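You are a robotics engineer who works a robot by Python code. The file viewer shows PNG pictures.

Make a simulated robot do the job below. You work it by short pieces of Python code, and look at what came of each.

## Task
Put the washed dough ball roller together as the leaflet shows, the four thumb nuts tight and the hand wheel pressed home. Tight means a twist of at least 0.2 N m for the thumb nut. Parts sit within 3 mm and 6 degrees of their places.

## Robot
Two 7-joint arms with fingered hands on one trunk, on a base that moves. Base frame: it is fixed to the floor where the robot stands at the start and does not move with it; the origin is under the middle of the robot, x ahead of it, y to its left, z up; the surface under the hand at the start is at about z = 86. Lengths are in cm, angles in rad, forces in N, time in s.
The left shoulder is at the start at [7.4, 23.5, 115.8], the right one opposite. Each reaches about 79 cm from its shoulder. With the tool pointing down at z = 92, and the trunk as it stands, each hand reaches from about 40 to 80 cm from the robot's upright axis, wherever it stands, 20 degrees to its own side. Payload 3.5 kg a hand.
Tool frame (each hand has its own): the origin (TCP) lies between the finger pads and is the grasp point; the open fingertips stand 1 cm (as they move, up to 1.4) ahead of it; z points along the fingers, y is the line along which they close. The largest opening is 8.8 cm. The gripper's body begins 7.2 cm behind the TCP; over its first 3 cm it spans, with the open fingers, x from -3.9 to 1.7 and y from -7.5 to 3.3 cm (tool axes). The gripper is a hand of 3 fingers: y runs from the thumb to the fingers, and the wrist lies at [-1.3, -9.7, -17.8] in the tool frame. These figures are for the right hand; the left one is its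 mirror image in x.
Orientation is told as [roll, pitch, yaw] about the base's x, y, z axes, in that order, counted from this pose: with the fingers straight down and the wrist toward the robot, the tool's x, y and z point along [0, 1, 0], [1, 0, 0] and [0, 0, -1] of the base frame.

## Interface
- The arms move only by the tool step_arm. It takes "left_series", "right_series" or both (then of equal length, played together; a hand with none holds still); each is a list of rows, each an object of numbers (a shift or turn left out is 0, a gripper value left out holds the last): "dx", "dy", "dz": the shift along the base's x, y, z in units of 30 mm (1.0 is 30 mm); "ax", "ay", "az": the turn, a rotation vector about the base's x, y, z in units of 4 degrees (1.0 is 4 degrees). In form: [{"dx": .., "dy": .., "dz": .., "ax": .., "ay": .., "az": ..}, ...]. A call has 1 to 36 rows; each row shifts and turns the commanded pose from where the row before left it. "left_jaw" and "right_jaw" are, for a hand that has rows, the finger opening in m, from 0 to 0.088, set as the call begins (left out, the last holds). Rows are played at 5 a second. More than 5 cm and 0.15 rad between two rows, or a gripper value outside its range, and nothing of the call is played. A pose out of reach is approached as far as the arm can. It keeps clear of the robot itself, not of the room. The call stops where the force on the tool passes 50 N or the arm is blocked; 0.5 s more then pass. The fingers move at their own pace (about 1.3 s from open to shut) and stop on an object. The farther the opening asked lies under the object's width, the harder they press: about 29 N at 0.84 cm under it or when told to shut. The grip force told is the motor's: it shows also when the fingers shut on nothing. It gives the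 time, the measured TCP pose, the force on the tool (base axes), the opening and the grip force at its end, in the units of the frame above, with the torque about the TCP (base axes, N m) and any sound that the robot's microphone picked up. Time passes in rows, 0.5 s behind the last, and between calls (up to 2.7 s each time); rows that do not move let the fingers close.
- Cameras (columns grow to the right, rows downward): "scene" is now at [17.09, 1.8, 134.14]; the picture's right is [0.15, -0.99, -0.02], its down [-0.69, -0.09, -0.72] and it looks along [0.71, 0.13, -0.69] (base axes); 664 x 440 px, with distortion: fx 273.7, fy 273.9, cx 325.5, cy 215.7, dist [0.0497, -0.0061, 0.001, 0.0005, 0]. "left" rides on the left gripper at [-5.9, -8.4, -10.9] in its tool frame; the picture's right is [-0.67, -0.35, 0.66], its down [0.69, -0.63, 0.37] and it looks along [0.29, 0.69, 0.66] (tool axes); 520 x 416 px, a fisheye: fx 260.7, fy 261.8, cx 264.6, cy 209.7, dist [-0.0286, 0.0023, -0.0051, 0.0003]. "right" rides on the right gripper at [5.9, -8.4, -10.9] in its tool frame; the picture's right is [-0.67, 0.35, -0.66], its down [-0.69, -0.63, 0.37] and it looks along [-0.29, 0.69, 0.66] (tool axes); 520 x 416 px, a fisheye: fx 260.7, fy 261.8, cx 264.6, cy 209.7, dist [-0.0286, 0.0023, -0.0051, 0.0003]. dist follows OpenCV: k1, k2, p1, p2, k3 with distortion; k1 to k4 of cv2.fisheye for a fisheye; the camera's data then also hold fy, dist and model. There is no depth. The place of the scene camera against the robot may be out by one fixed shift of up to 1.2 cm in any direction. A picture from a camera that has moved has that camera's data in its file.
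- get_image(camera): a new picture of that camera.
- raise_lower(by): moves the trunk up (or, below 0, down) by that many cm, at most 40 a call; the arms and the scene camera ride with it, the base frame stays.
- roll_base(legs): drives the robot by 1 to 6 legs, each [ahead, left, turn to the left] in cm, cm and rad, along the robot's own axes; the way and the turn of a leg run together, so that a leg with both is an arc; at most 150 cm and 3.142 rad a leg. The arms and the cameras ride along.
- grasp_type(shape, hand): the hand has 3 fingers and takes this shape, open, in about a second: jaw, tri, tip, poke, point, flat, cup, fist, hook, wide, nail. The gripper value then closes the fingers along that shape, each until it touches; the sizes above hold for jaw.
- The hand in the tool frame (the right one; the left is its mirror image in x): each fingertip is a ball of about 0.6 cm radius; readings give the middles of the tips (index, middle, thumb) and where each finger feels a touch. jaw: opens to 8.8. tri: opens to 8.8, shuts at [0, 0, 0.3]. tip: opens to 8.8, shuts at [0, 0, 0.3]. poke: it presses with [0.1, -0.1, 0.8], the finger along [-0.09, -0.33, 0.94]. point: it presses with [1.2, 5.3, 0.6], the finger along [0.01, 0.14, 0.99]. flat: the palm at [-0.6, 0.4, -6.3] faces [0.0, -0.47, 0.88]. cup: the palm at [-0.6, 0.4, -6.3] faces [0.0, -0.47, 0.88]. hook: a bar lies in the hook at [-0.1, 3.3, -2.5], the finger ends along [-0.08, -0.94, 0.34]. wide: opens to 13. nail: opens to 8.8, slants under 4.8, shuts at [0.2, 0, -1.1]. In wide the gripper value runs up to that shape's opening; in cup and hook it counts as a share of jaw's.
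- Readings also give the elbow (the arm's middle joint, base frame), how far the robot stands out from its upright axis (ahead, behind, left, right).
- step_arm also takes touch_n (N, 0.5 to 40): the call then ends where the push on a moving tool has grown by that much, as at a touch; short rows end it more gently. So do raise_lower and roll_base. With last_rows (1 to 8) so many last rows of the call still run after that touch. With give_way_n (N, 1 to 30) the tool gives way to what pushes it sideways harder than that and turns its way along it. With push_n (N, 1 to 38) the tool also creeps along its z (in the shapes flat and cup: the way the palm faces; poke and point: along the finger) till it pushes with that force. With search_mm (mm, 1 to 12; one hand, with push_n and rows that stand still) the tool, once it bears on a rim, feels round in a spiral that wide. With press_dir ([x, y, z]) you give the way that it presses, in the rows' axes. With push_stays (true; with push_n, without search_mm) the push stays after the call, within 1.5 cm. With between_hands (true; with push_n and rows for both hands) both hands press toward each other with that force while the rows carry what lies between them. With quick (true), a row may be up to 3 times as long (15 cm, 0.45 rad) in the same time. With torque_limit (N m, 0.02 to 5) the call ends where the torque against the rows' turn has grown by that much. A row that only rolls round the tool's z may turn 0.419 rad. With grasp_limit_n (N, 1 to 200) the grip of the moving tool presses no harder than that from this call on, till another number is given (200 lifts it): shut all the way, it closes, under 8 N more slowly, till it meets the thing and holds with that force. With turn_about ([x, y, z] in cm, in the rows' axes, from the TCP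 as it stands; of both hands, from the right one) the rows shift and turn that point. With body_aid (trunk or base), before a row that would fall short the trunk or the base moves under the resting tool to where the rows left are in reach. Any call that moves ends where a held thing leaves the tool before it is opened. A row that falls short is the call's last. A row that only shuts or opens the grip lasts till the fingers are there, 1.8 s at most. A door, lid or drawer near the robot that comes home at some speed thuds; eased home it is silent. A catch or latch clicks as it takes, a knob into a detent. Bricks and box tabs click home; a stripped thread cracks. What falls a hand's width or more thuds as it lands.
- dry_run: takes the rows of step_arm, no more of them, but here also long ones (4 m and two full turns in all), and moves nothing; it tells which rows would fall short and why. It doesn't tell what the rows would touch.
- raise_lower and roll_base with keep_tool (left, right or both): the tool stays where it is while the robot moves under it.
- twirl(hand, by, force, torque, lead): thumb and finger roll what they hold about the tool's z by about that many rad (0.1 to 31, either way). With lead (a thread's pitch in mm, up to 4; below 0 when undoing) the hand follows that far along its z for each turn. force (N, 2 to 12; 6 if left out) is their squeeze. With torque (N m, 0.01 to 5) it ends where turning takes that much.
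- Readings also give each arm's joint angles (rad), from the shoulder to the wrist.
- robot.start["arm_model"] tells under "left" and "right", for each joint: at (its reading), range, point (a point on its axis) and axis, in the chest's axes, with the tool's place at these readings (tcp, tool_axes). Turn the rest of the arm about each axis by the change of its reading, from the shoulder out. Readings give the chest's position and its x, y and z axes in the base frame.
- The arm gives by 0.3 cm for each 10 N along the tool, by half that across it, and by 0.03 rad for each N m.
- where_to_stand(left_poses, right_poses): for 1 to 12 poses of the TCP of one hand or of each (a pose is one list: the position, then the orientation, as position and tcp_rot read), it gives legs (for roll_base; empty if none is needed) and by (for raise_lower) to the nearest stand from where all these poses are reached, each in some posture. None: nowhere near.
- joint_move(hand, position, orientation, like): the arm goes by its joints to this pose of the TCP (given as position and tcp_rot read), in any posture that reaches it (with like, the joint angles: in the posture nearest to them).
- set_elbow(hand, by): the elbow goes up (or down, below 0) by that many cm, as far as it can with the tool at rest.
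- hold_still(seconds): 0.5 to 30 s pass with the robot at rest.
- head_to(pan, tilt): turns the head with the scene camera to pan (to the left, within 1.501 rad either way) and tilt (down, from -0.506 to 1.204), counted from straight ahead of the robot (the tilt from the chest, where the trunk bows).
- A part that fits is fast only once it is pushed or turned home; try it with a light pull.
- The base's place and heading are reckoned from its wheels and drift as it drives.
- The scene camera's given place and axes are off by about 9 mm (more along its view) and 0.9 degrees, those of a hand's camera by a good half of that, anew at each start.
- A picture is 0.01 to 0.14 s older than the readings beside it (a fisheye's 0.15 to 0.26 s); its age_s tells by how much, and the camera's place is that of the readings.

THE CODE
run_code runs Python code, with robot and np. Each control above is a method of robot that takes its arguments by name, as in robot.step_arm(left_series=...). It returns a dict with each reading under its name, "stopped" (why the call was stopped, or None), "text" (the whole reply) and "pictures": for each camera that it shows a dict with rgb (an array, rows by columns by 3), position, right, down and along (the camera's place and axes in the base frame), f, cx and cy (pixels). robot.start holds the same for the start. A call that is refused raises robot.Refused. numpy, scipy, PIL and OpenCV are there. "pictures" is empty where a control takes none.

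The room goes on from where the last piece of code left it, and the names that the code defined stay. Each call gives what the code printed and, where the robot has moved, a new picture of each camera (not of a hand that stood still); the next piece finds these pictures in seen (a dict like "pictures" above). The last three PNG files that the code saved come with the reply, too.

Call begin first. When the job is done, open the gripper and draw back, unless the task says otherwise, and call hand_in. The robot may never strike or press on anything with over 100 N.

Request:
begin()

```text
The code runs in /workdir/runs/start0.
time_s: 0.0
left_position: [42.2, 30.87, 122.46]
left_tcp_rot: [-0.002, 0.0, 0.0]
left_ft_force: [1.3, -0.2, 0.1]
left_ft_torque: [-0.02, 0.02, -0.03]
left_gripper_width: 8.75
left_gripper_force: 0.0
left_shape: jaw
left_fingertips: [[-0.45, 4.92, 0.17], [0.95, 4.98, 0.26], [-0.06, -4.99, 0.14]]
left_joint angles: [1.482, 1.649, -0.518, 2.026, 2.36, -2.065, 1.513]
left_elbow: [17.21, 51.0, 124.86]
right_position: [39.9, -6.53, 115.27]
right_tcp_rot: [0.0, 0.002, 0.0]
right_ft_force: [0.5, -0.3, -0.4]
right_ft_torque: [0.0, -0.02, -0.01]
right_gripper_width: 8.77
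right_gripper_force: 0.1
right_shape: jaw
right_fingertips: [[0.48, 4.92, 0.15], [-0.87, 5.06, 0.33], [-0.03, -5.03, 0.13]]
right_joint angles: [2.093, 1.035, -1.208, 2.204, -2.269, 1.983, -2.154]
right_elbow: [30.1, -36.81, 131.65]
trunk travel left (down, up): [-22.5, 23.0]
robot x, y, heading: [-0.03, 0.05, -0.001]
stands out: [48.6, 23.0, 57.4, 42.5]
chest position: [1.54, 0.03, 114.78]
chest axes: [[0.9898, -0.0001, -0.1424], [0.0, 1.0, -0.0009], [0.1424, 0.0009, 0.9898]]
head pan, tilt: [0.157, 0.623]
at 0 s; pictures: scene, right, left
```

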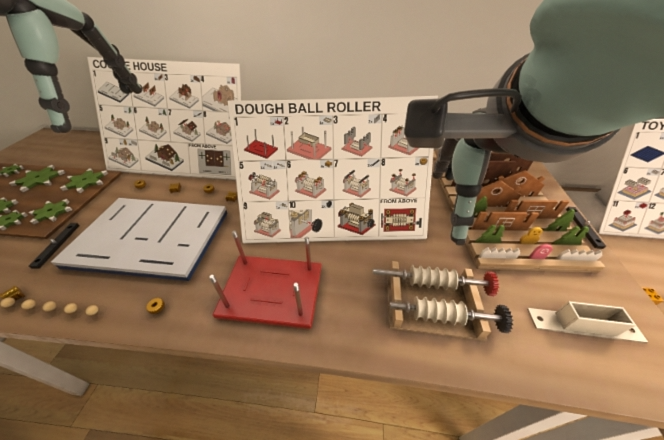

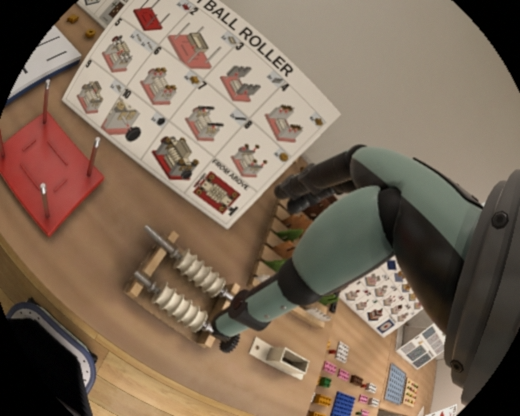

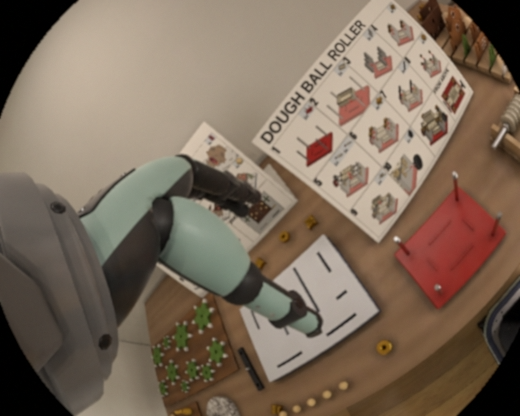

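```python
import numpy as np, cv2, os
from PIL import Image
print(robot.start.keys())
print(robot.start['text'] if 'text' in robot.start else '')
p=robot.start['pictures']
for k,v in p.items():
    print(k,{a:(b if a!='rgb' else b.shape) for a,b in v.items()})
print(robot.start['arm_model'])
print(os.listdir('.'))
print([m for m in dir(robot) if not m.startswith('_')])
im=Image.fromarray(p['scene']['rgb'])
im.crop((220,85,450,250)).resize((1380,990),Image.LANCZOS).save('a.png')
```

```text
dict_keys(['stopped', 'text', 'time_s', 'left_position', 'left_tcp_rot', 'left_ft_force', 'left_ft_torque', 'left_gripper_width', 'left_gripper_force', 'left_shape', 'left_fingertips', 'left_joint angles', 'left_elbow', 'right_position', 'right_tcp_rot', 'right_ft_force', 'right_ft_torque', 'right_gripper_width', 'right_gripper_force', 'right_shape', 'right_fingertips', 'right_joint angles', 'right_elbow', 'trunk travel left (down, up)', 'robot x, y, heading', 'stands out', 'chest position', 'chest axes', 'head pan, tilt', 'pictures', 'arm_model'])
time_s: 0.0
left_position: [42.2, 30.87, 122.46]
left_tcp_rot: [-0.002, 0.0, 0.0]
left_ft_force: [1.3, -0.2, 0.1]
left_ft_torque: [-0.02, 0.02, -0.03]
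left_gripper_width: 8.75
left_gripper_force: 0.0
left_shape: jaw
left_fingertips: [[-0.45, 4.92, 0.17], [0.95, 4.98, 0.26], [-0.06, -4.99, 0.14]]
left_joint angles: [1.482, 1.649, -0.518, 2.026, 2.36, -2.065, 1.513]
left_elbow: [17.21, 51.0, 124.86]
right_position: [39.9, -6.53, 115.27]
right_tcp_rot: [0.0, 0.002, 0.0]
right_ft_force: [0.5, -0.3, -0.4]
right_ft_torque: [0.0, -0.02, -0.01]
right_gripper_width: 8.77
right_gripper_force: 0.1
right_shape: jaw
right_fingertips: [[0.48, 4.92, 0.15], [-0.87, 5.06, 0.33], [-0.03, -5.03, 0.13]]
right_joint angles: [2.093, 1.035, -1.208, 2.204, -2.269, 1.983, -2.154]
right_elbow: [30.1, -36.81, 131.65]
trunk travel left (down, up): [-22.5, 23.0]
robot x, y, heading: [-0.03, 0.05, -0.001]
stands out: [48.6, 23.0, 57.4, 42.5]
chest position: [1.54, 0.03, 114.78]
chest axes: [[0.9898, -0.0001, -0.1424], [0.0, 1.0, -0.0009], [0.1424, 0.0009, 0.9898]]
head pan, tilt: [0.157, 0.623]
scene {'position': array([ 17.09,   1.8 , 134.14]), 'right': array([ 0.154 , -0.9878, -0.0213]), 'down': array([-0.6858, -0.0914, -0.7221]), 'along': array([ 0.7113,  0.1258, -0.6915]), 'f': 273.7, 'cx': 325.5, 'cy': 215.7, 'fy': 273.9, 'dist': array([ 0.0497, -0.0061,  0.001 ,  0.0005,  0.    ]), 'model': 'radial', 'age_s': 0.022, 'rgb': (440, 664, 3)}
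right {'position': array([ 31.41,  -0.83, 126.19]), 'right': array([ 0.3503, -0.669 ,  0.6554]), 'down': array([-0.6296, -0.6863, -0.3641]), 'along': array([ 0.6935, -0.2851, -0.6617]), 'f': 260.7, 'cx': 264.6, 'cy': 209.7, 'fy': 261.8, 'dist': array([-0.0286,  0.0023, -0.0051,  0.0003]), 'model': 'fisheye', 'age_s': 0.169, 'rgb': (416, 520, 3)}
left {'position': array([ 33.91,  24.99, 133.33]), 'right': array([-0.3486, -0.6707, -0.6547]), 'down': array([-0.6308,  0.6845, -0.3654]), 'along': array([ 0.6932,  0.2855, -0.6618]), 'f': 260.7, 'cx': 264.6, 'cy': 209.7, 'fy': 261.8, 'dist': array([-0.0286,  0.0023, -0.0051,  0.0003]), 'model': 'fisheye', 'age_s': 0.17, 'rgb': (416, 520, 3)}
{'left': {'at': [1.48161, 1.64916, -0.51889, 2.02563, 2.35899, -2.06455, 1.5132], 'range': [[-1.15192, 2.96706], [-0.40143, 2.56563], [-2.56563, 2.56563], [0.03491, 2.51327], [-2.86234, 2.86234], [-2.86234, 2.86234], [-3.00197, 3.00197]], 'point': [[3.68, 17.2, 0.1], [5.65, 23.4, 1.85], [7.62, 31.87, 4.29], [13.83, 50.63, 12.18], [18.81, 46.0, 18.95], [26.68, 31.92, 29.81], [30.59, 31.93, 25.94]], 'axis': [[0.0009, -0.9551, -0.2963], [0.0866, -0.2951, 0.9515], [-0.218, -0.9376, -0.271], [0.8012, -0.0134, -0.5983], [-0.4049, 0.7241, -0.5584], [-0.9635, -0.0506, -0.2628], [-0.7109, -0.0005, 0.7033]], 'slides': [False, False, False, False, False, False, False], 'tcp': [38.83, 30.66, 13.61], 'tool_axes': [[-0.0008, 1.0, 0.0], [0.9895, 0.0008, 0.1445], [0.1445, 0.0001, -0.9895]]}, 'right': {'at': [2.09178, 1.03533, -1.20777, 2.20383, -2.26875, 1.98217, -2.15409], 'range': [[-1.15192, 2.96706], [-0.40143, 2.56563], [-2.56563, 2.56563], [0.03491, 2.51327], [-2.86234, 2.86234], [-2.86234, 2.86234], [-3.00197, 3.00197]], 'point': [[3.68, -17.4, 0.07], [5.4, -23.26, 2.92], [11.2, -28.07, 7.91], [25.78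, -36.84, 20.67], [27.13, -27.52, 22.51], [25.48, -8.16, 22.26], [29.39, -8.15, 18.39]], 'axis': [[-0.0007, -0.9556, 0.2947], [0.5, -0.2555, -0.8275], [0.6418, -0.5322, 0.5522], [-0.6739, -0.0478, 0.7373], [-0.0846, 0.9963, -0.0128], [-0.1543, 0.4778, -0.8648], [0.71, 0.0013, -0.7042]], 'slides': [False, False, False, False, False, False, False], 'tcp': [37.62, -6.86, 6.05], 'tool_axes': [[-0.0008, 1.0, 0.0011], [0.9897, 0.0006, 0.1432], [0.1432, 0.0012, -0.9897]]}}
['now.json', '.link', '.new', '.mark', '.shown', 'printed.txt', 'pics']
['Refused', 'start']
at 0 s; pictures: a.png
```

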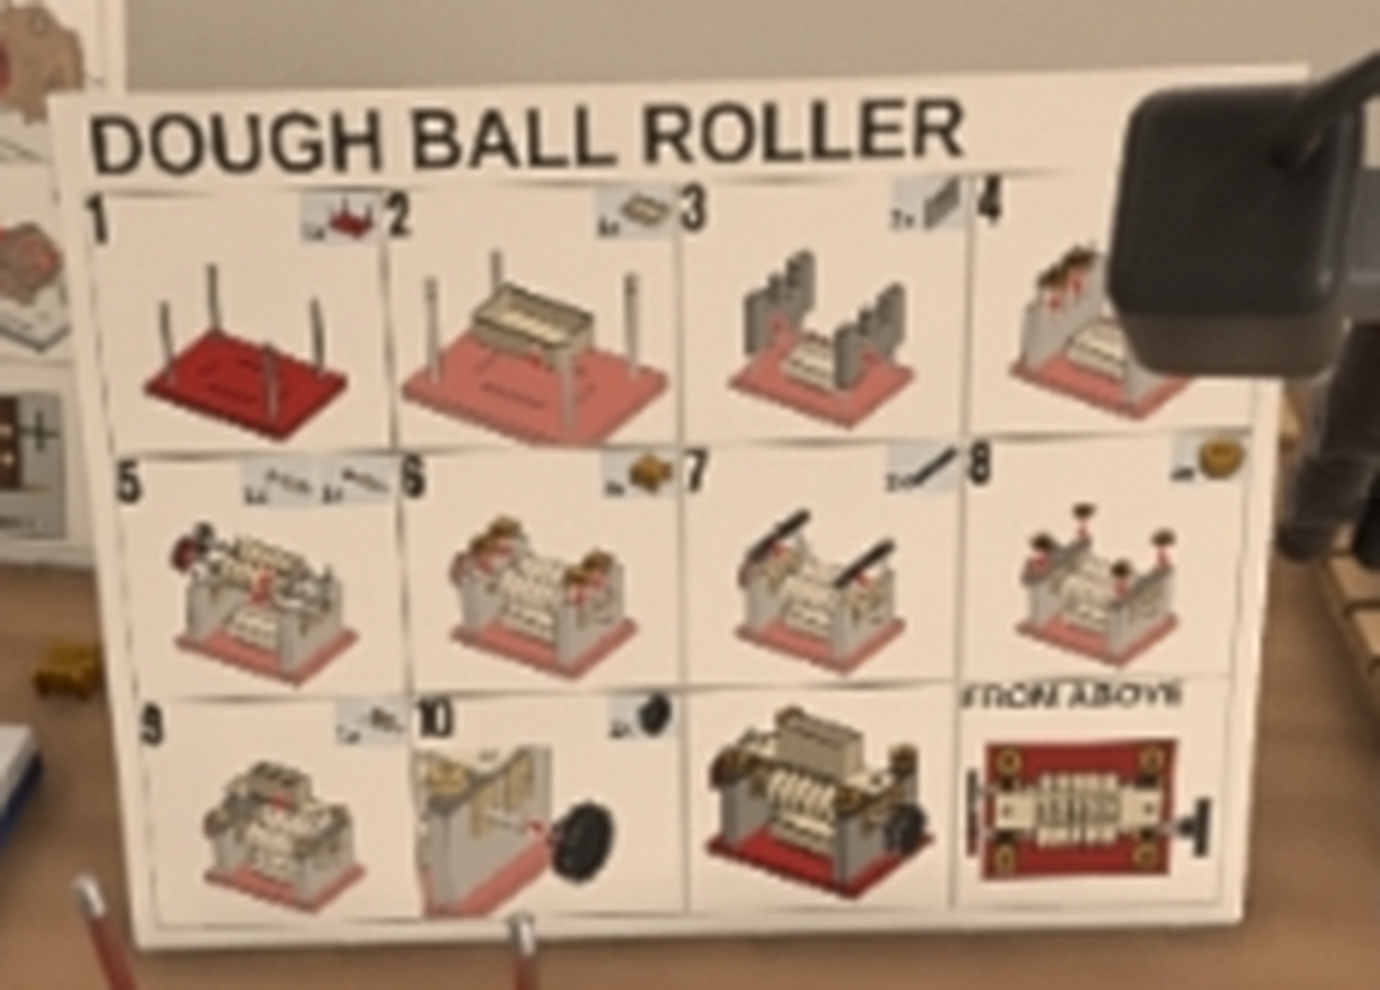

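```python
helpers = r'''
import numpy as np, cv2, json
from PIL import Image, ImageDraw
from scipy.spatial.transform import Rotation as Rot
R0=np.array([[0,1,0],[1,0,0],[0,0,-1.]]).T   # columns tool x,y,z in base
def rpy2R(r): return Rot.from_euler('xyz',r).as_matrix()@R0
def R2rpy(R): return Rot.from_matrix(R@R0.T).as_euler('xyz')
def camR(c):
    M=np.array([c['right'],c['down'],c['along']],float).T
    u,s,vt=np.linalg.svd(M); return u@vt
def Kof(c): return np.array([[c['f'],0,c['cx']],[0,c.get('fy',c['f']),c['cy']],[0,0,1.]])
def proj(c,P):
    P=np.atleast_2d(np.array(P,float)); X=(P-np.array(c['position']))@camR(c)
    d=np.array(c['dist'],float)
    if c['model']=='fisheye':
        r=np.hypot(X[:,0],X[:,1])+1e-12; th=np.arctan2(r,X[:,2])
        td=th*(1+d[0]*th**2+d[1]*th**4+d[2]*th**6+d[3]*th**8)
        x=X[:,0]/r*td; y=X[:,1]/r*td
    else:
        a=X[:,0]/X[:,2]; b=X[:,1]/X[:,2]; r2=a*a+b*b
        k=1+d[0]*r2+d[1]*r2**2+d[4]*r2**3
        x=a*k+2*d[2]*a*b+d[3]*(r2+2*a*a); y=b*k+d[2]*(r2+2*b*b)+2*d[3]*a*b
    return np.stack([c['f']*x+c['cx'],c.get('fy',c['f'])*y+c['cy']],1)
def ray(c,uv):
    uv=np.atleast_2d(np.array(uv,float)); d=np.array(c['dist'],float)
    if c['model']=='fisheye':
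        x=(uv[:,0]-c['cx'])/c['f']; y=(uv[:,1]-c['cy'])/c['fy']; td=np.hypot(x,y)+1e-12; th=td.copy()
        for _ in range(20):
            f=th*(1+d[0]*th**2+d[1]*th**4+d[2]*th**6+d[3]*th**8)-td
            g=1+3*d[0]*th**2+5*d[1]*th**4+7*d[2]*th**6+9*d[3]*th**8
            th-=f/g
        X=np.stack([x/td*np.sin(th),y/td*np.sin(th),np.cos(th)],1)
    else:
        n=cv2.undistortPoints(uv.reshape(-1,1,2),Kof(c),d).reshape(-1,2)
        X=np.concatenate([n,np.ones((len(n),1))],1); X/=np.linalg.norm(X,axis=1)[:,None]
    return X@camR(c).T
def onz(c,uv,z):
    r=ray(c,uv); p=np.array(c['position']); t=(z-p[2])/r[:,2]
    return p+r*t[:,None]
def tri(obs):
    A=np.zeros((3,3)); b=np.zeros(3)
    for c,uv in obs:
        r=ray(c,uv)[0]; M=np.eye(3)-np.outer(r,r); A+=M; b+=M@np.array(c['position'])
    P=np.linalg.solve(A,b)
    return P,[np.round(proj(c,P)[0]-np.array(uv),1) for c,uv in obs]
def crop(c,box,s,name=None,grid=0):
    im=Image.fromarray(c['rgb'] if isinstance(c,dict) else c).crop(box); im=im.resize((int(im.width*s),int(im.height*s)),Image.BICUBIC)
    if grid:
        d=ImageDraw.Draw(im)
        for u in range((box[0]//grid+1)*grid,box[2],grid):
            X=(u-box[0]+.5)*s; d.line([X,0,X,8],fill=(0,255,255)); d.text((X+2,8),str(u),fill=(0,255,255))
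            for v in range((box[1]//grid+1)*grid,box[3],grid):
                Y=(v-box[1]+.5)*s; d.ellipse([X-1,Y-1,X+1,Y+1],fill=(0,255,255))
        for v in range((box[1]//grid+1)*grid,box[3],grid):
            Y=(v-box[1]+.5)*s; d.line([0,Y,8,Y],fill=(0,255,255)); d.text((10,Y-5),str(v),fill=(0,255,255))
    if name: im.save(name)
    return im
def ortho(c,xr,yr,z,s=20,name=None,grid=1,marks=None):
    # top view at plane z: up = +x, left = +y ; s px per cm
    H=int((xr[1]-xr[0])*s); W=int((yr[1]-yr[0])*s)
    xs=xr[1]-(np.arange(H)+.5)/s; ys=yr[1]-(np.arange(W)+.5)/s
    X,Y=np.meshgrid(xs,ys,indexing='ij'); P=np.stack([X.ravel(),Y.ravel(),np.full(X.size,float(z))],1)
    uv=proj(c,P).astype(np.float32); behind=((P-np.array(c['position']))@camR(c))[:,2]<0.01; uv[behind]=-10
    im=Image.fromarray(cv2.remap(c['rgb'],uv[:,0].reshape(H,W),uv[:,1].reshape(H,W),cv2.INTER_CUBIC))
    d=ImageDraw.Draw(im)
    if grid:
        gx=np.arange(np.ceil(xr[0]/grid)*grid,xr[1],grid); gy=np.arange(np.ceil(yr[0]/grid)*grid,yr[1],grid)
        for x in gx:
            v=(xr[1]-x)*s; d.text((2,v-5),'%g'%x,fill=(0,255,255))
            for y in gy:
                u=(yr[1]-y)*s; d.rectangle([u-1,v-1,u,v],fill=(0,255,255))
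        for y in gy:
            u=(yr[1]-y)*s; d.text((u-6,2),'%g'%y,fill=(0,255,255))
    for m in (marks if marks is not None else []):
        u=(yr[1]-m[1])*s; v=(xr[1]-m[0])*s; d.line([u-5,v,u+5,v],fill=(0,255,0)); d.line([u,v-5,u,v+5],fill=(0,255,0))
    if name: im.save(name)
    return im
def look(c,P,fov=30,n=900,name=None,up=(0,0,1)):
    # undistorted virtual pinhole view toward P
    p=np.array(c['position']); z=np.array(P,float)-p; z/=np.linalg.norm(z)
    x=np.cross(z,np.array(up,float)); x/=np.linalg.norm(x); y=np.cross(z,x)
    f=n/2/np.tan(np.radians(fov/2)); u,v=np.meshgrid(np.arange(n)-n/2+.5,np.arange(n)-n/2+.5)
    D=(u.ravel()[:,None]*x+v.ravel()[:,None]*y)/f+z
    uv=proj(c,p+D*10).astype(np.float32)
    rgb=cv2.remap(c['rgb'],uv[:,0].reshape(n,n),uv[:,1].reshape(n,n),cv2.INTER_CUBIC)
    if name: Image.fromarray(rgb).save(name)
    return dict(position=p,right=x,down=y,along=z,f=f,fy=f,cx=n/2-.5,cy=n/2-.5,dist=np.zeros(5),model='radial',rgb=rgb)
'''
open('helpers.py','w').write(helpers)
exec(helpers)
np.set_printoptions(precision=2,suppress=True,linewidth=160)
S0=robot.start['pictures']
r=robot.head_to(pan=-0.7,tilt=0.65); print(r['text'])
A=robot.get_image(camera='scene'); print(A.keys()); A=A['pictures']['scene']
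crop(A,(0,0,664,440),2,'a.png')
r=robot.head_to(pan=0.8,tilt=0.65)
B=robot.get_image(camera='scene')['pictures']['scene']
crop(B,(0,0,664,440),2,'b.png')
```

```text
time_s: 1.6
left_position: [42.22, 30.86, 122.46]
left_tcp_rot: [-0.002, 0.002, 0.0]
left_ft_force: [-0.3, -0.1, 0.4]
left_ft_torque: [0.01, -0.05, 0.0]
left_gripper_width: 8.75
left_gripper_force: 0.1
left_shape: jaw
left_fingertips: [[-0.45, 4.92, 0.17], [0.95, 4.98, 0.26], [-0.06, -4.99, 0.14]]
left_joint angles: [1.482, 1.649, -0.52, 2.025, 2.36, -2.065, 1.513]
left_elbow: [17.21, 51.0, 124.86]
right_position: [39.94, -6.55, 115.23]
right_tcp_rot: [-0.002, 0.004, 0.0]
right_ft_force: [-0.4, -0.6, -0.4]
right_ft_torque: [0.03, 0.02, 0.0]
right_gripper_width: 8.77
right_gripper_force: 0.1
right_shape: jaw
right_fingertips: [[0.48, 4.92, 0.15], [-0.87, 5.06, 0.33], [-0.03, -5.03, 0.13]]
right_joint angles: [2.091, 1.035, -1.21, 2.203, -2.269, 1.981, -2.155]
right_elbow: [30.1, -36.81, 131.65]
trunk travel left (down, up): [-22.5, 23.0]
robot x, y, heading: [-0.03, 0.05, -0.001]
stands out: [48.6, 23.0, 57.4, 42.5]
chest position: [1.54, 0.03, 114.78]
chest axes: [[0.9898, -0.0001, -0.1424], [0.0, 1.0, -0.0008], [0.1424, 0.0008, 0.9898]]
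head pan, tilt: [-0.698, 0.649]
dict_keys(['stopped', 'text', 'taken', 'pictures'])
at 4 s; pictures: scene, a.png, b.png
```

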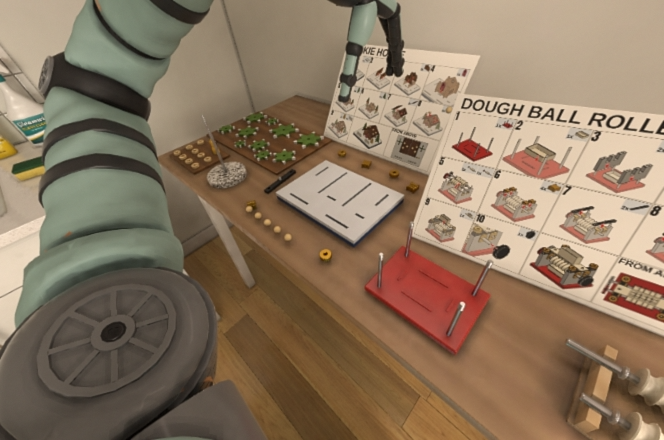

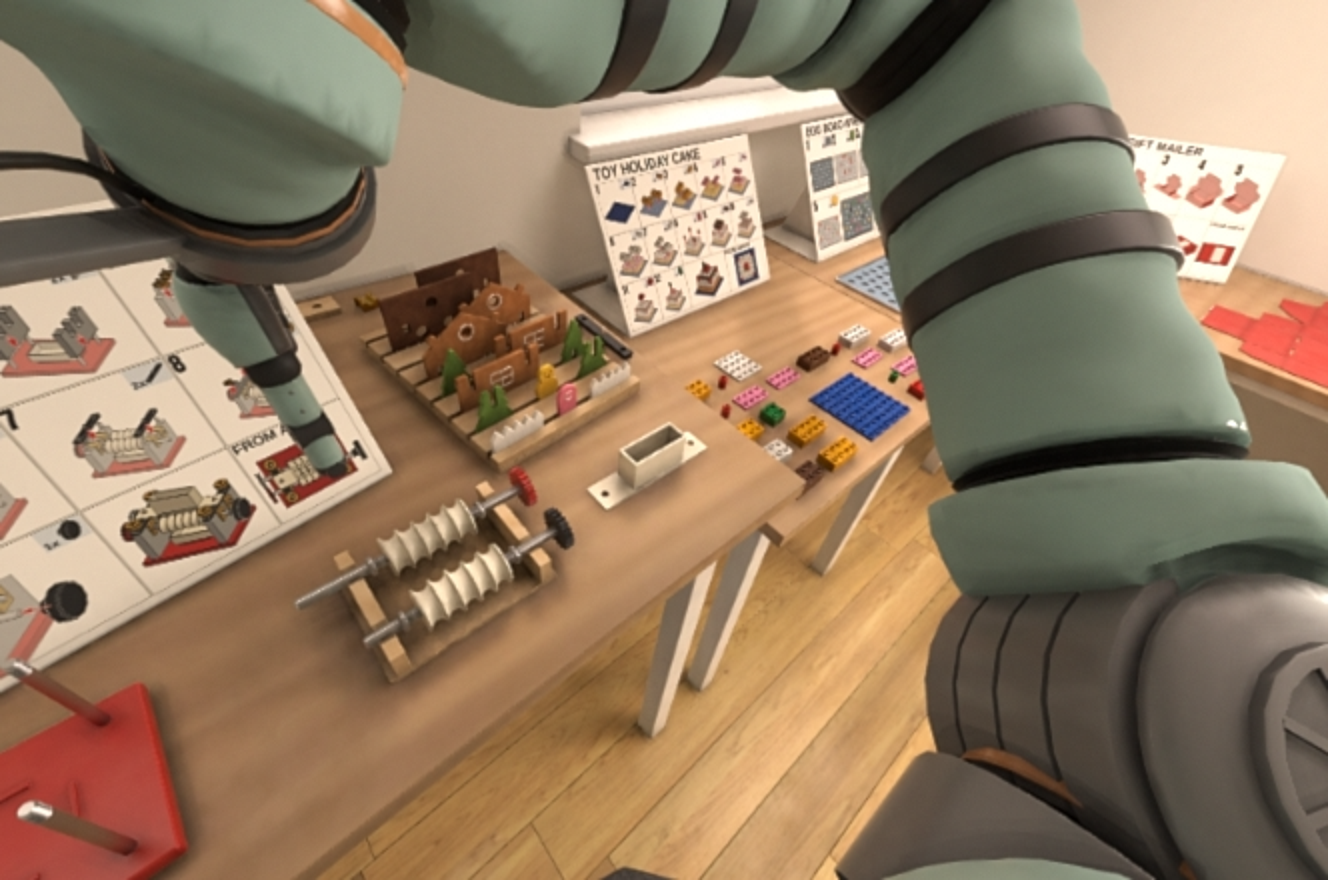

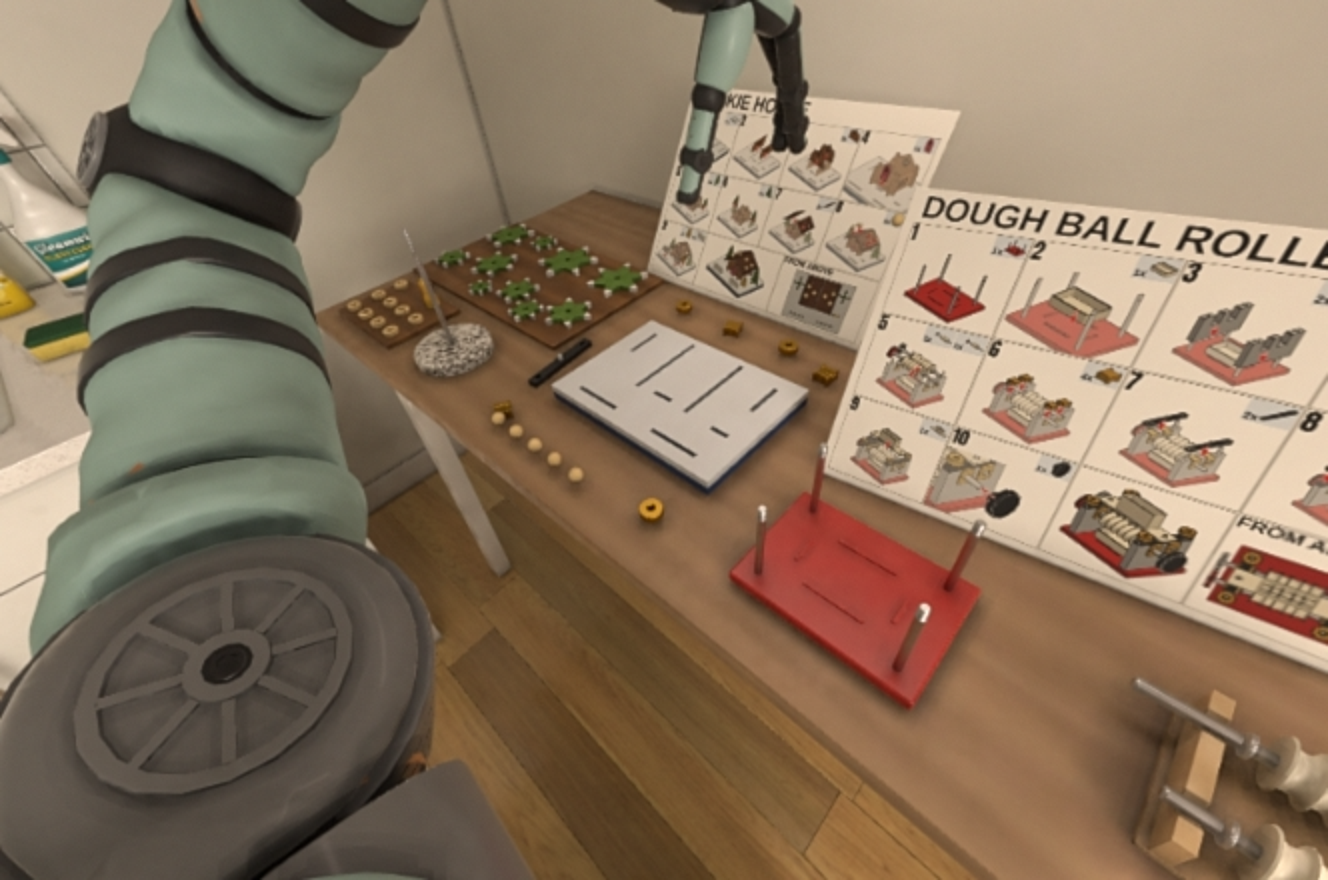

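```python
ortho(S0['scene'],(25,100),(-70,100),86,s=8,name='a.png',grid=10)
ortho(A,(25,100),(-90,30),86,s=10,name='b.png',grid=10)
ortho(B,(25,100),(-10,110),86,s=10,name='c.png',grid=10)
# leaflet corners
c=S0['scene']
print(onz(c,[(243,242),(427,238),(105,172)],86))
```

```text
[[ 55.37  28.2   86.  ]
 [ 62.38 -13.78  86.  ]
 [ 76.8   80.08  86.  ]]
at 4 s; pictures: a.png, b.png, c.png
```

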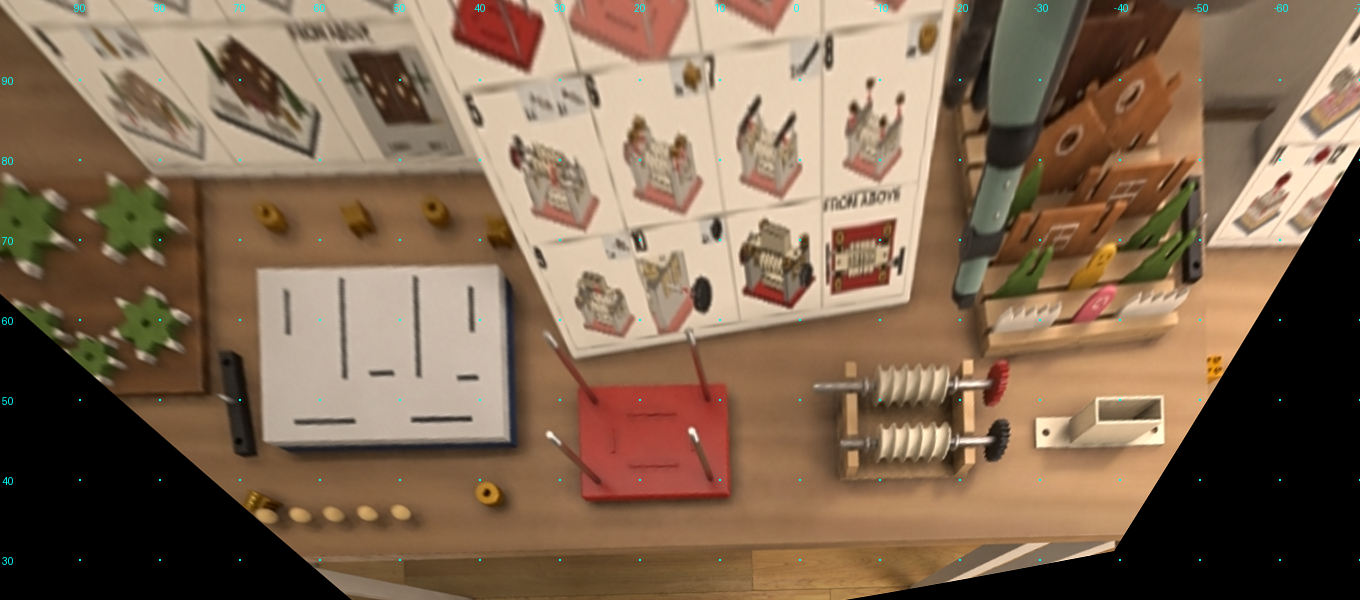

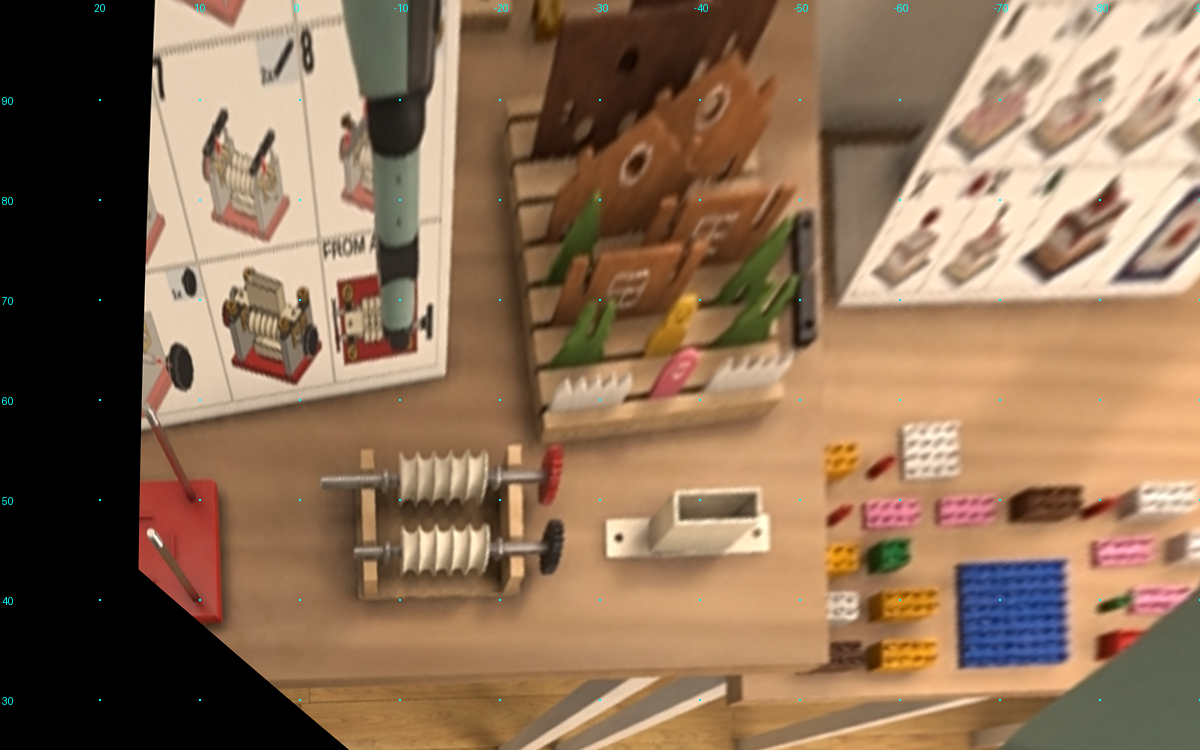

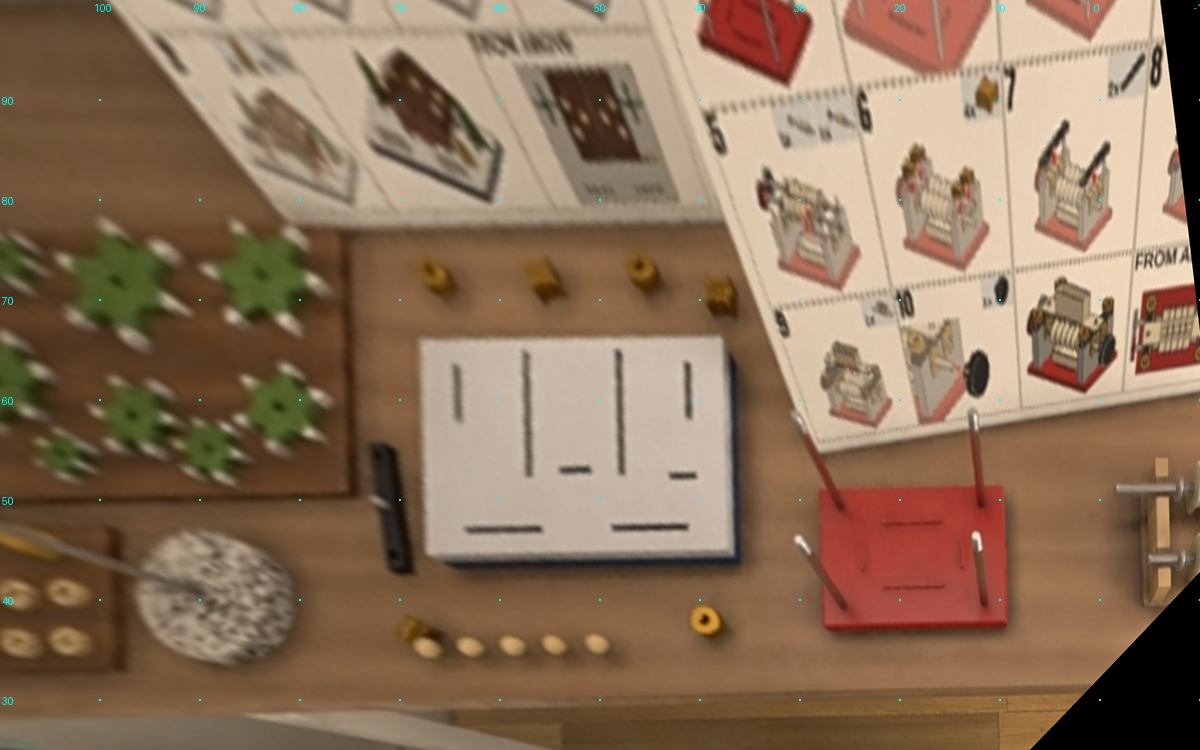

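```python
print(tri([(S0['scene'],(228.5,100.5)),(S0['left'],(253,141))]))
print(tri([(S0['scene'],(437,96)),(S0['right'],(340,114))]))
print(tri([(S0['scene'],(243,242.5)),(S0['left'],(378,241)),(S0['right'],(62,99))]))
print(tri([(S0['scene'],(427,238)),(S0['left'],(474,90)),(S0['right'],(228,229))]))
print(tri([(S0['scene'],(240,63)),(S0['left'],(205,122))]))
look(S0['right'],(62,5,100),fov=80,n=1100,name='a.png');
look(S0['left'],(62,10,100),fov=70,n=1100,name='b.png');
```

```text
(array([ 68.72,  30.01, 112.68]), [array([-0.8,  2.1]), array([-1.2, -2.5])])
(array([ 70.78,  -9.47, 114.58]), [array([-1.9, -0. ]), array([1.3, 1.6])])
(array([53.68, 27.49, 88.1 ]), [array([-2. , -0.6]), array([0.9, 0.2]), array([1.3, 1. ])])
(array([ 60.58, -12.9 ,  87.91]), [array([-1.2, -0.1]), array([-0.1, -0.2]), array([0.7, 1.1])])
(array([ 91.4 ,  36.43, 112.76]), [array([-0.7,  3.2]), array([-1.7, -2.6])])
at 4 s; pictures: a.png, b.png
```

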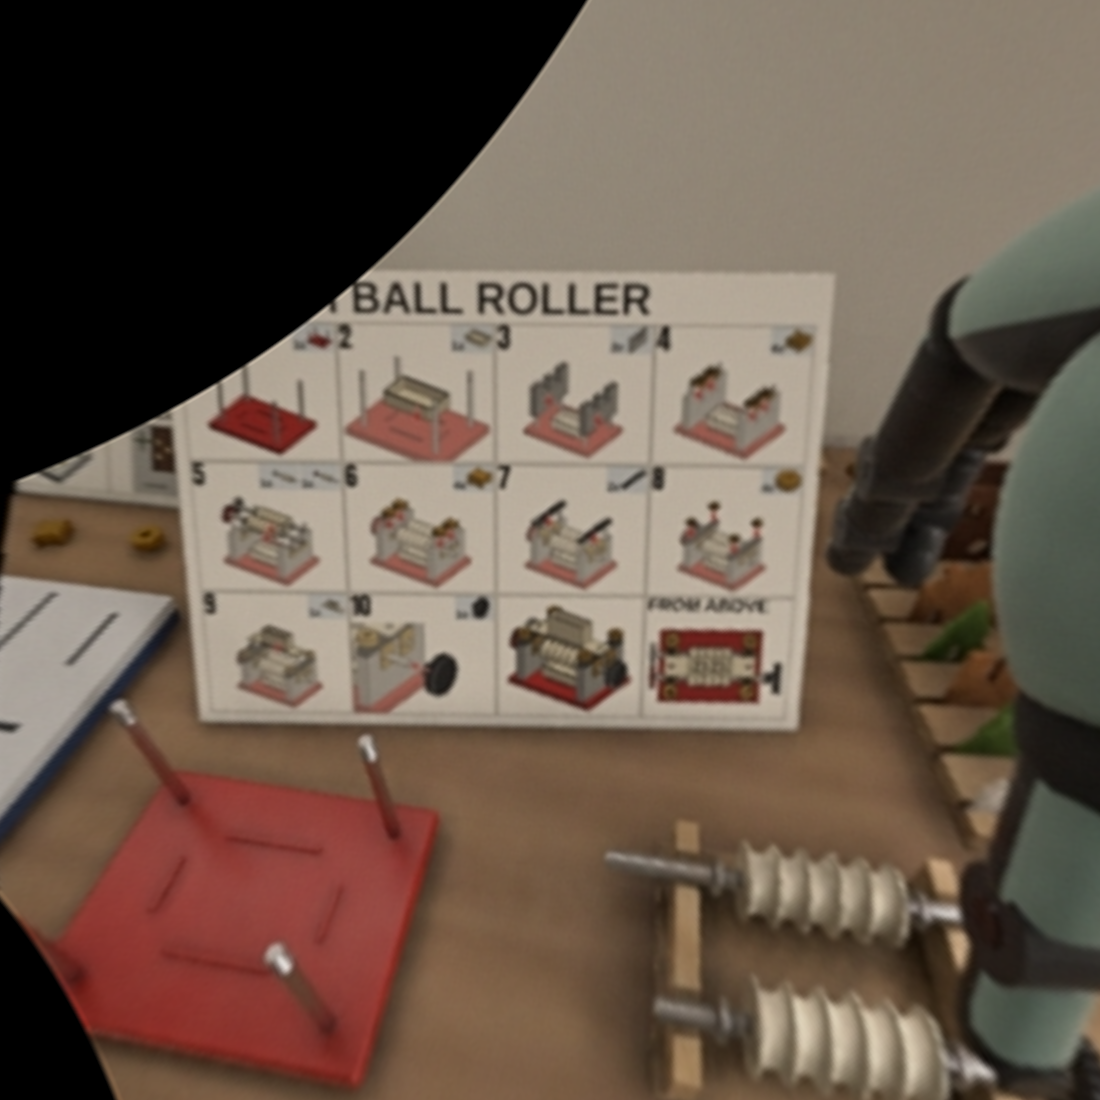

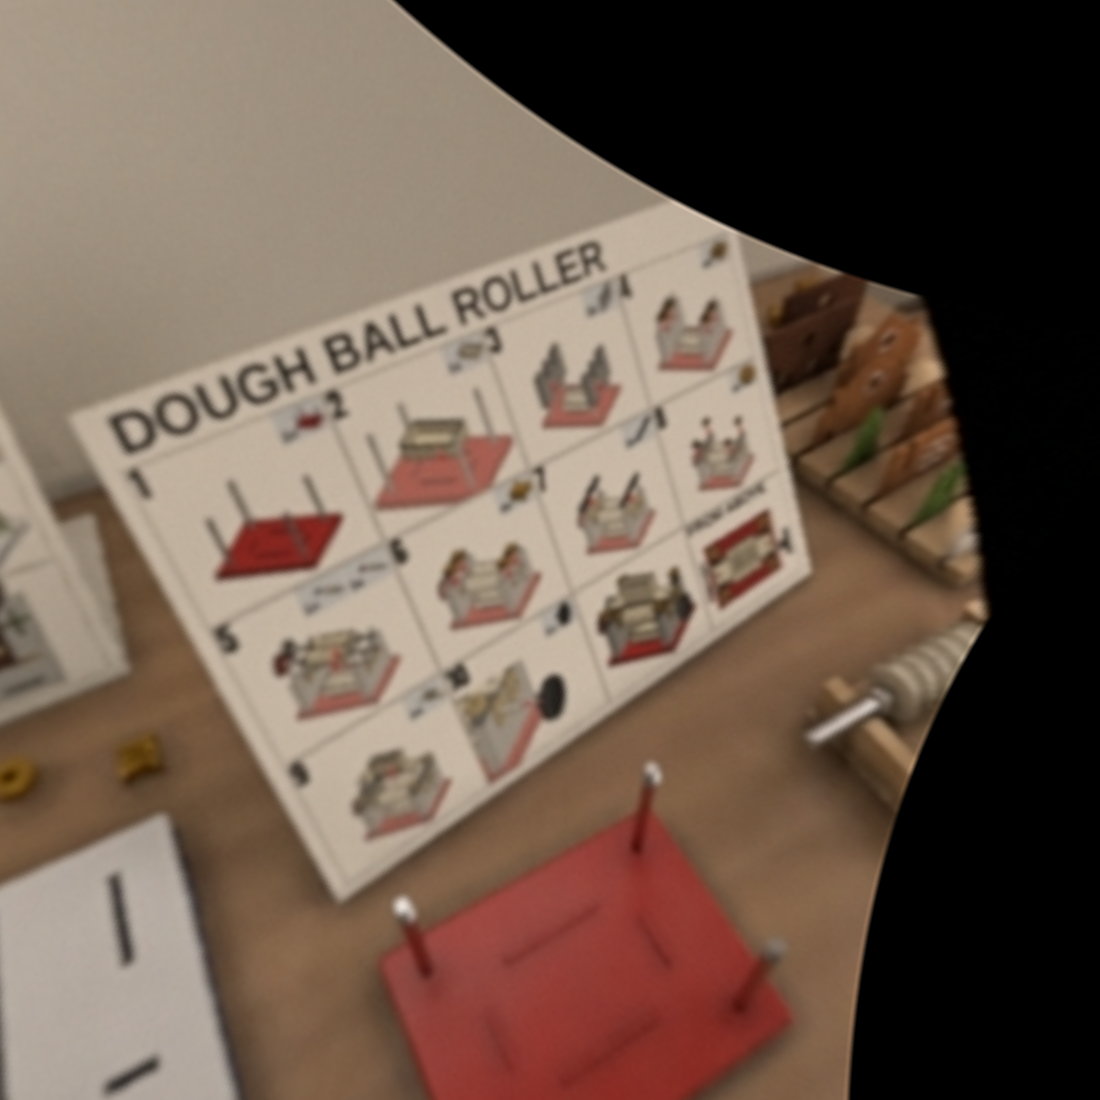

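```python
h2 = r'''
import datetime
L={}
def upd(r):
    for k,v in r.items():
        if k not in ('pictures','text'): L[k]=v
    return r
def pos(h): return np.array(L[h+'_position'],float)
def ori(h): return rpy2R(L[h+'_tcp_rot'])
def st(h,r=None):
    print(h,'p',pos(h),'rpy',np.round(L[h+'_tcp_rot'],3).tolist(),'F',L[h+'_ft_force'],'T',L[h+'_ft_torque'],'w',L[h+'_gripper_width'],'gf',L[h+'_gripper_force'],'stop',L.get('stopped'))
STD=('time_s','left_position','left_tcp_rot','left_ft','left_gripper','left_shape','left_fingertips','left_joint','left_elbow','right_position','right_tcp_rot','right_ft','right_gripper','right_shape','right_fingertips','right_joint','right_elbow','trunk travel','robot x','stands out','chest ','head pan')
def extra(r):
    e=[l for l in r['text'].split('\n') if l.strip() and not l.startswith(STD)]
    if e: print('  >>',' | '.join(e))
def rows_between(p0,R0_,p1,R1,step=2.5,astep=0.12,nmin=1):
    d=np.array(p1,float)-p0; rv=Rot.from_matrix(R1@R0_.T).as_rotvec()
    n=int(max(nmin,np.ceil(np.linalg.norm(d)/step-1e-9),np.ceil(np.linalg.norm(rv)/astep-1e-9)))
    a=np.degrees(rv)/4/n; s=d/3/n
    return [dict(dx=float(s[0]),dy=float(s[1]),dz=float(s[2]),ax=float(a[0]),ay=float(a[1]),az=float(a[2])) for _ in range(n)]
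def asR(o,h):
    if o is None: return ori(h)
    o=np.array(o,float)
    return o if o.shape==(3,3) else rpy2R(o)
def play(h,rows,jaw=None,quiet=False,**kw):
    r=None
    for i in range(0,len(rows),36):
        a={h+'_series':rows[i:i+36]}
        if jaw is not None: a[h+'_jaw']=float(jaw)/100
        r=upd(robot.step_arm(**a,**kw)); extra(r)
        if r['stopped']: break
    if not quiet: st(h)
    return r
def go(h,p=None,o=None,step=2.5,astep=0.12,jaw=None,nmin=1,quiet=False,**kw):
    p=pos(h) if p is None else p
    return play(h,rows_between(pos(h),ori(h),p,asR(o,h),step,astep,nmin),jaw,quiet,**kw)
def rel(h,d=(0,0,0),rv=(0,0,0),step=2.5,astep=0.12,jaw=None,nmin=1,quiet=False,**kw):
    return play(h,rows_between(np.zeros(3),np.eye(3),d,Rot.from_rotvec(rv).as_matrix(),step,astep,nmin),jaw,quiet,**kw)
def dry(h,p,o=None,step=4.5,astep=0.14):
    rows=rows_between(pos(h),ori(h),p,asR(o,h),step,astep)
    if len(rows)>36: rows=rows_between(pos(h),ori(h),p,asR(o,h),1e3,1e3,36)
    r=robot.dry_run(**{h+'_series':rows}); print(r['text']); return r
def img(c): return robot.get_image(camera=c)['pictures'][c]
def do(name,**kw):
    r=upd(getattr(robot,name)(**kw)); extra(r); return r
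CAM={'right':np.array([5.9,-8.4,-10.9]),'left':np.array([-5.9,-8.4,-10.9])}
'''
open('h2.py','w').write(h2); exec(h2)
r=do('head_to',pan=0.0,tilt=0.6)
r=do('raise_lower',by=22); print(r['text'])
```

```text
time_s: 8.4
left_position: [42.26, 30.87, 144.43]
left_tcp_rot: [-0.004, -0.004, -0.001]
left_ft_force: [0.0, -0.1, 0.6]
left_ft_torque: [0.0, 0.02, 0.05]
left_gripper_width: 8.75
left_gripper_force: 0.0
left_shape: jaw
left_fingertips: [[-0.45, 4.92, 0.17], [0.95, 4.98, 0.26], [-0.06, -4.99, 0.14]]
left_joint angles: [1.536, 1.564, -0.826, 1.92, 2.215, -1.897, 1.375]
left_elbow: [14.29, 49.91, 148.81]
right_position: [39.96, -6.57, 137.0]
right_tcp_rot: [-0.004, 0.005, 0.002]
right_ft_force: [-0.3, -0.1, 0.7]
right_ft_torque: [0.01, -0.01, -0.01]
right_gripper_width: 8.78
right_gripper_force: 0.1
right_shape: jaw
right_fingertips: [[0.48, 4.92, 0.15], [-0.87, 5.06, 0.33], [-0.03, -5.03, 0.13]]
right_joint angles: [2.082, 1.005, -1.459, 2.077, -2.128, 1.684, -2.112]
right_elbow: [24.29, -35.8, 156.68]
trunk travel left (down, up): [-44.5, 1.0]
robot x, y, heading: [-0.03, 0.05, -0.001]
stands out: [48.7, 23.0, 56.6, 42.2]
chest position: [-2.79, 0.08, 137.0]
chest axes: [[1.0, 0.0, -0.0026], [0.0, 1.0, -0.0009], [0.0026, 0.0009, 1.0]]
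head pan, tilt: [-0.002, 0.602]
at 8 s; pictures: scene, right, left
```

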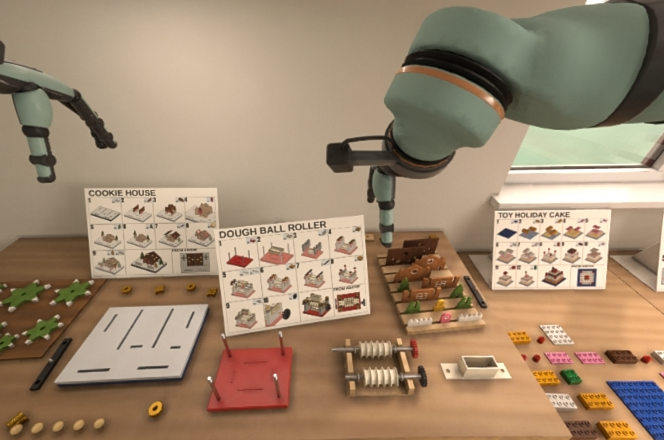

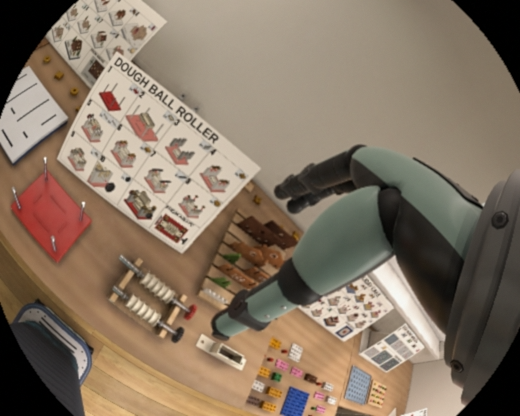

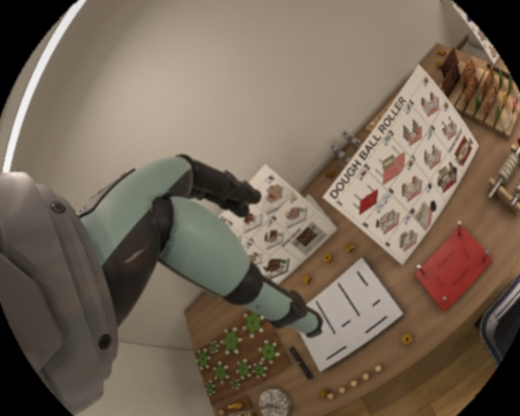

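```python
H1=seen
dry('left',(68,28,142),(0,0,0))
dry('right',(68,-12,137),(0,0,0))
dry('left',(72,28,142),(0,-0.3,0))
dry('right',(72,-12,137),(0,-0.3,0))
```

```text
every row is in reach
left fingertips at the last pose, as now bent (base frame): [[72.7, 27.4, 141.9], [72.8, 28.8, 141.8], [62.8, 27.9, 142.1]]
every row is in reach
right fingertips at the last pose, as now bent (base frame): [[72.8, -11.7, 137.2], [72.9, -13.1, 137.1], [62.9, -12.2, 137.2]]
every row is in reach
left fingertips at the last pose, as now bent (base frame): [[76.6, 27.4, 143.4], [76.7, 28.8, 143.3], [67.1, 27.9, 140.6]]
every row is in reach
right fingertips at the last pose, as now bent (base frame): [[76.5, -11.7, 138.6], [76.7, -13.1, 138.6], [67.1, -12.2, 135.8]]
at 8 s; pictures: scene
```

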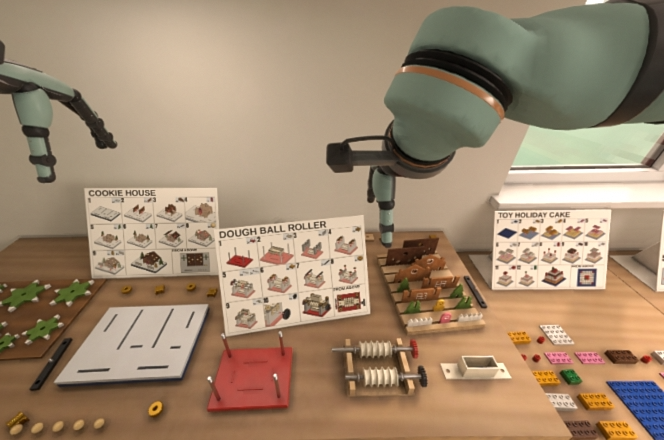

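```python
go('left',(74,34,136),(0,0,0))
go('right',(74,-14,132),(0,0,0))
Lc=img('left'); Rc=img('right')
ortho(Lc,(55,115),(-40,70),86,s=12,name='a.png',grid=10)
ortho(Rc,(55,115),(-60,50),86,s=12,name='b.png',grid=10)
```

```text
>> left hand out of reach, approached as far as the arm can: row 12 (row 12: the arm is stretched; short by 1.1 cm and 0.0 rad) | left joints allow a turn about the tool's z of: [0.0, -0.524]
left p [ 68.49  33.48 137.48] rpy [0.001, 0.0, 0.0] F [0.7, 0.2, 0.1] T [-0.01, 0.01, 0.03] w 8.78 gf 0.1 stop None
  >> right hand out of reach, approached as far as the arm can: row 14 (row 14: joint 7 at its end (1 is at the shoulder); short by 2.5 cm and 0.0 rad) | right joints allow a turn about the tool's z of: [0.349, 0.0]
right p [ 69.48 -13.23 132.69] rpy [0.007, -0.003, -0.006] F [-0.4, 0.3, 0.2] T [0.01, 0.0, -0.01] w 8.78 gf 0.1 stop None
at 15 s; pictures: scene, right, left, a.png, b.png
```

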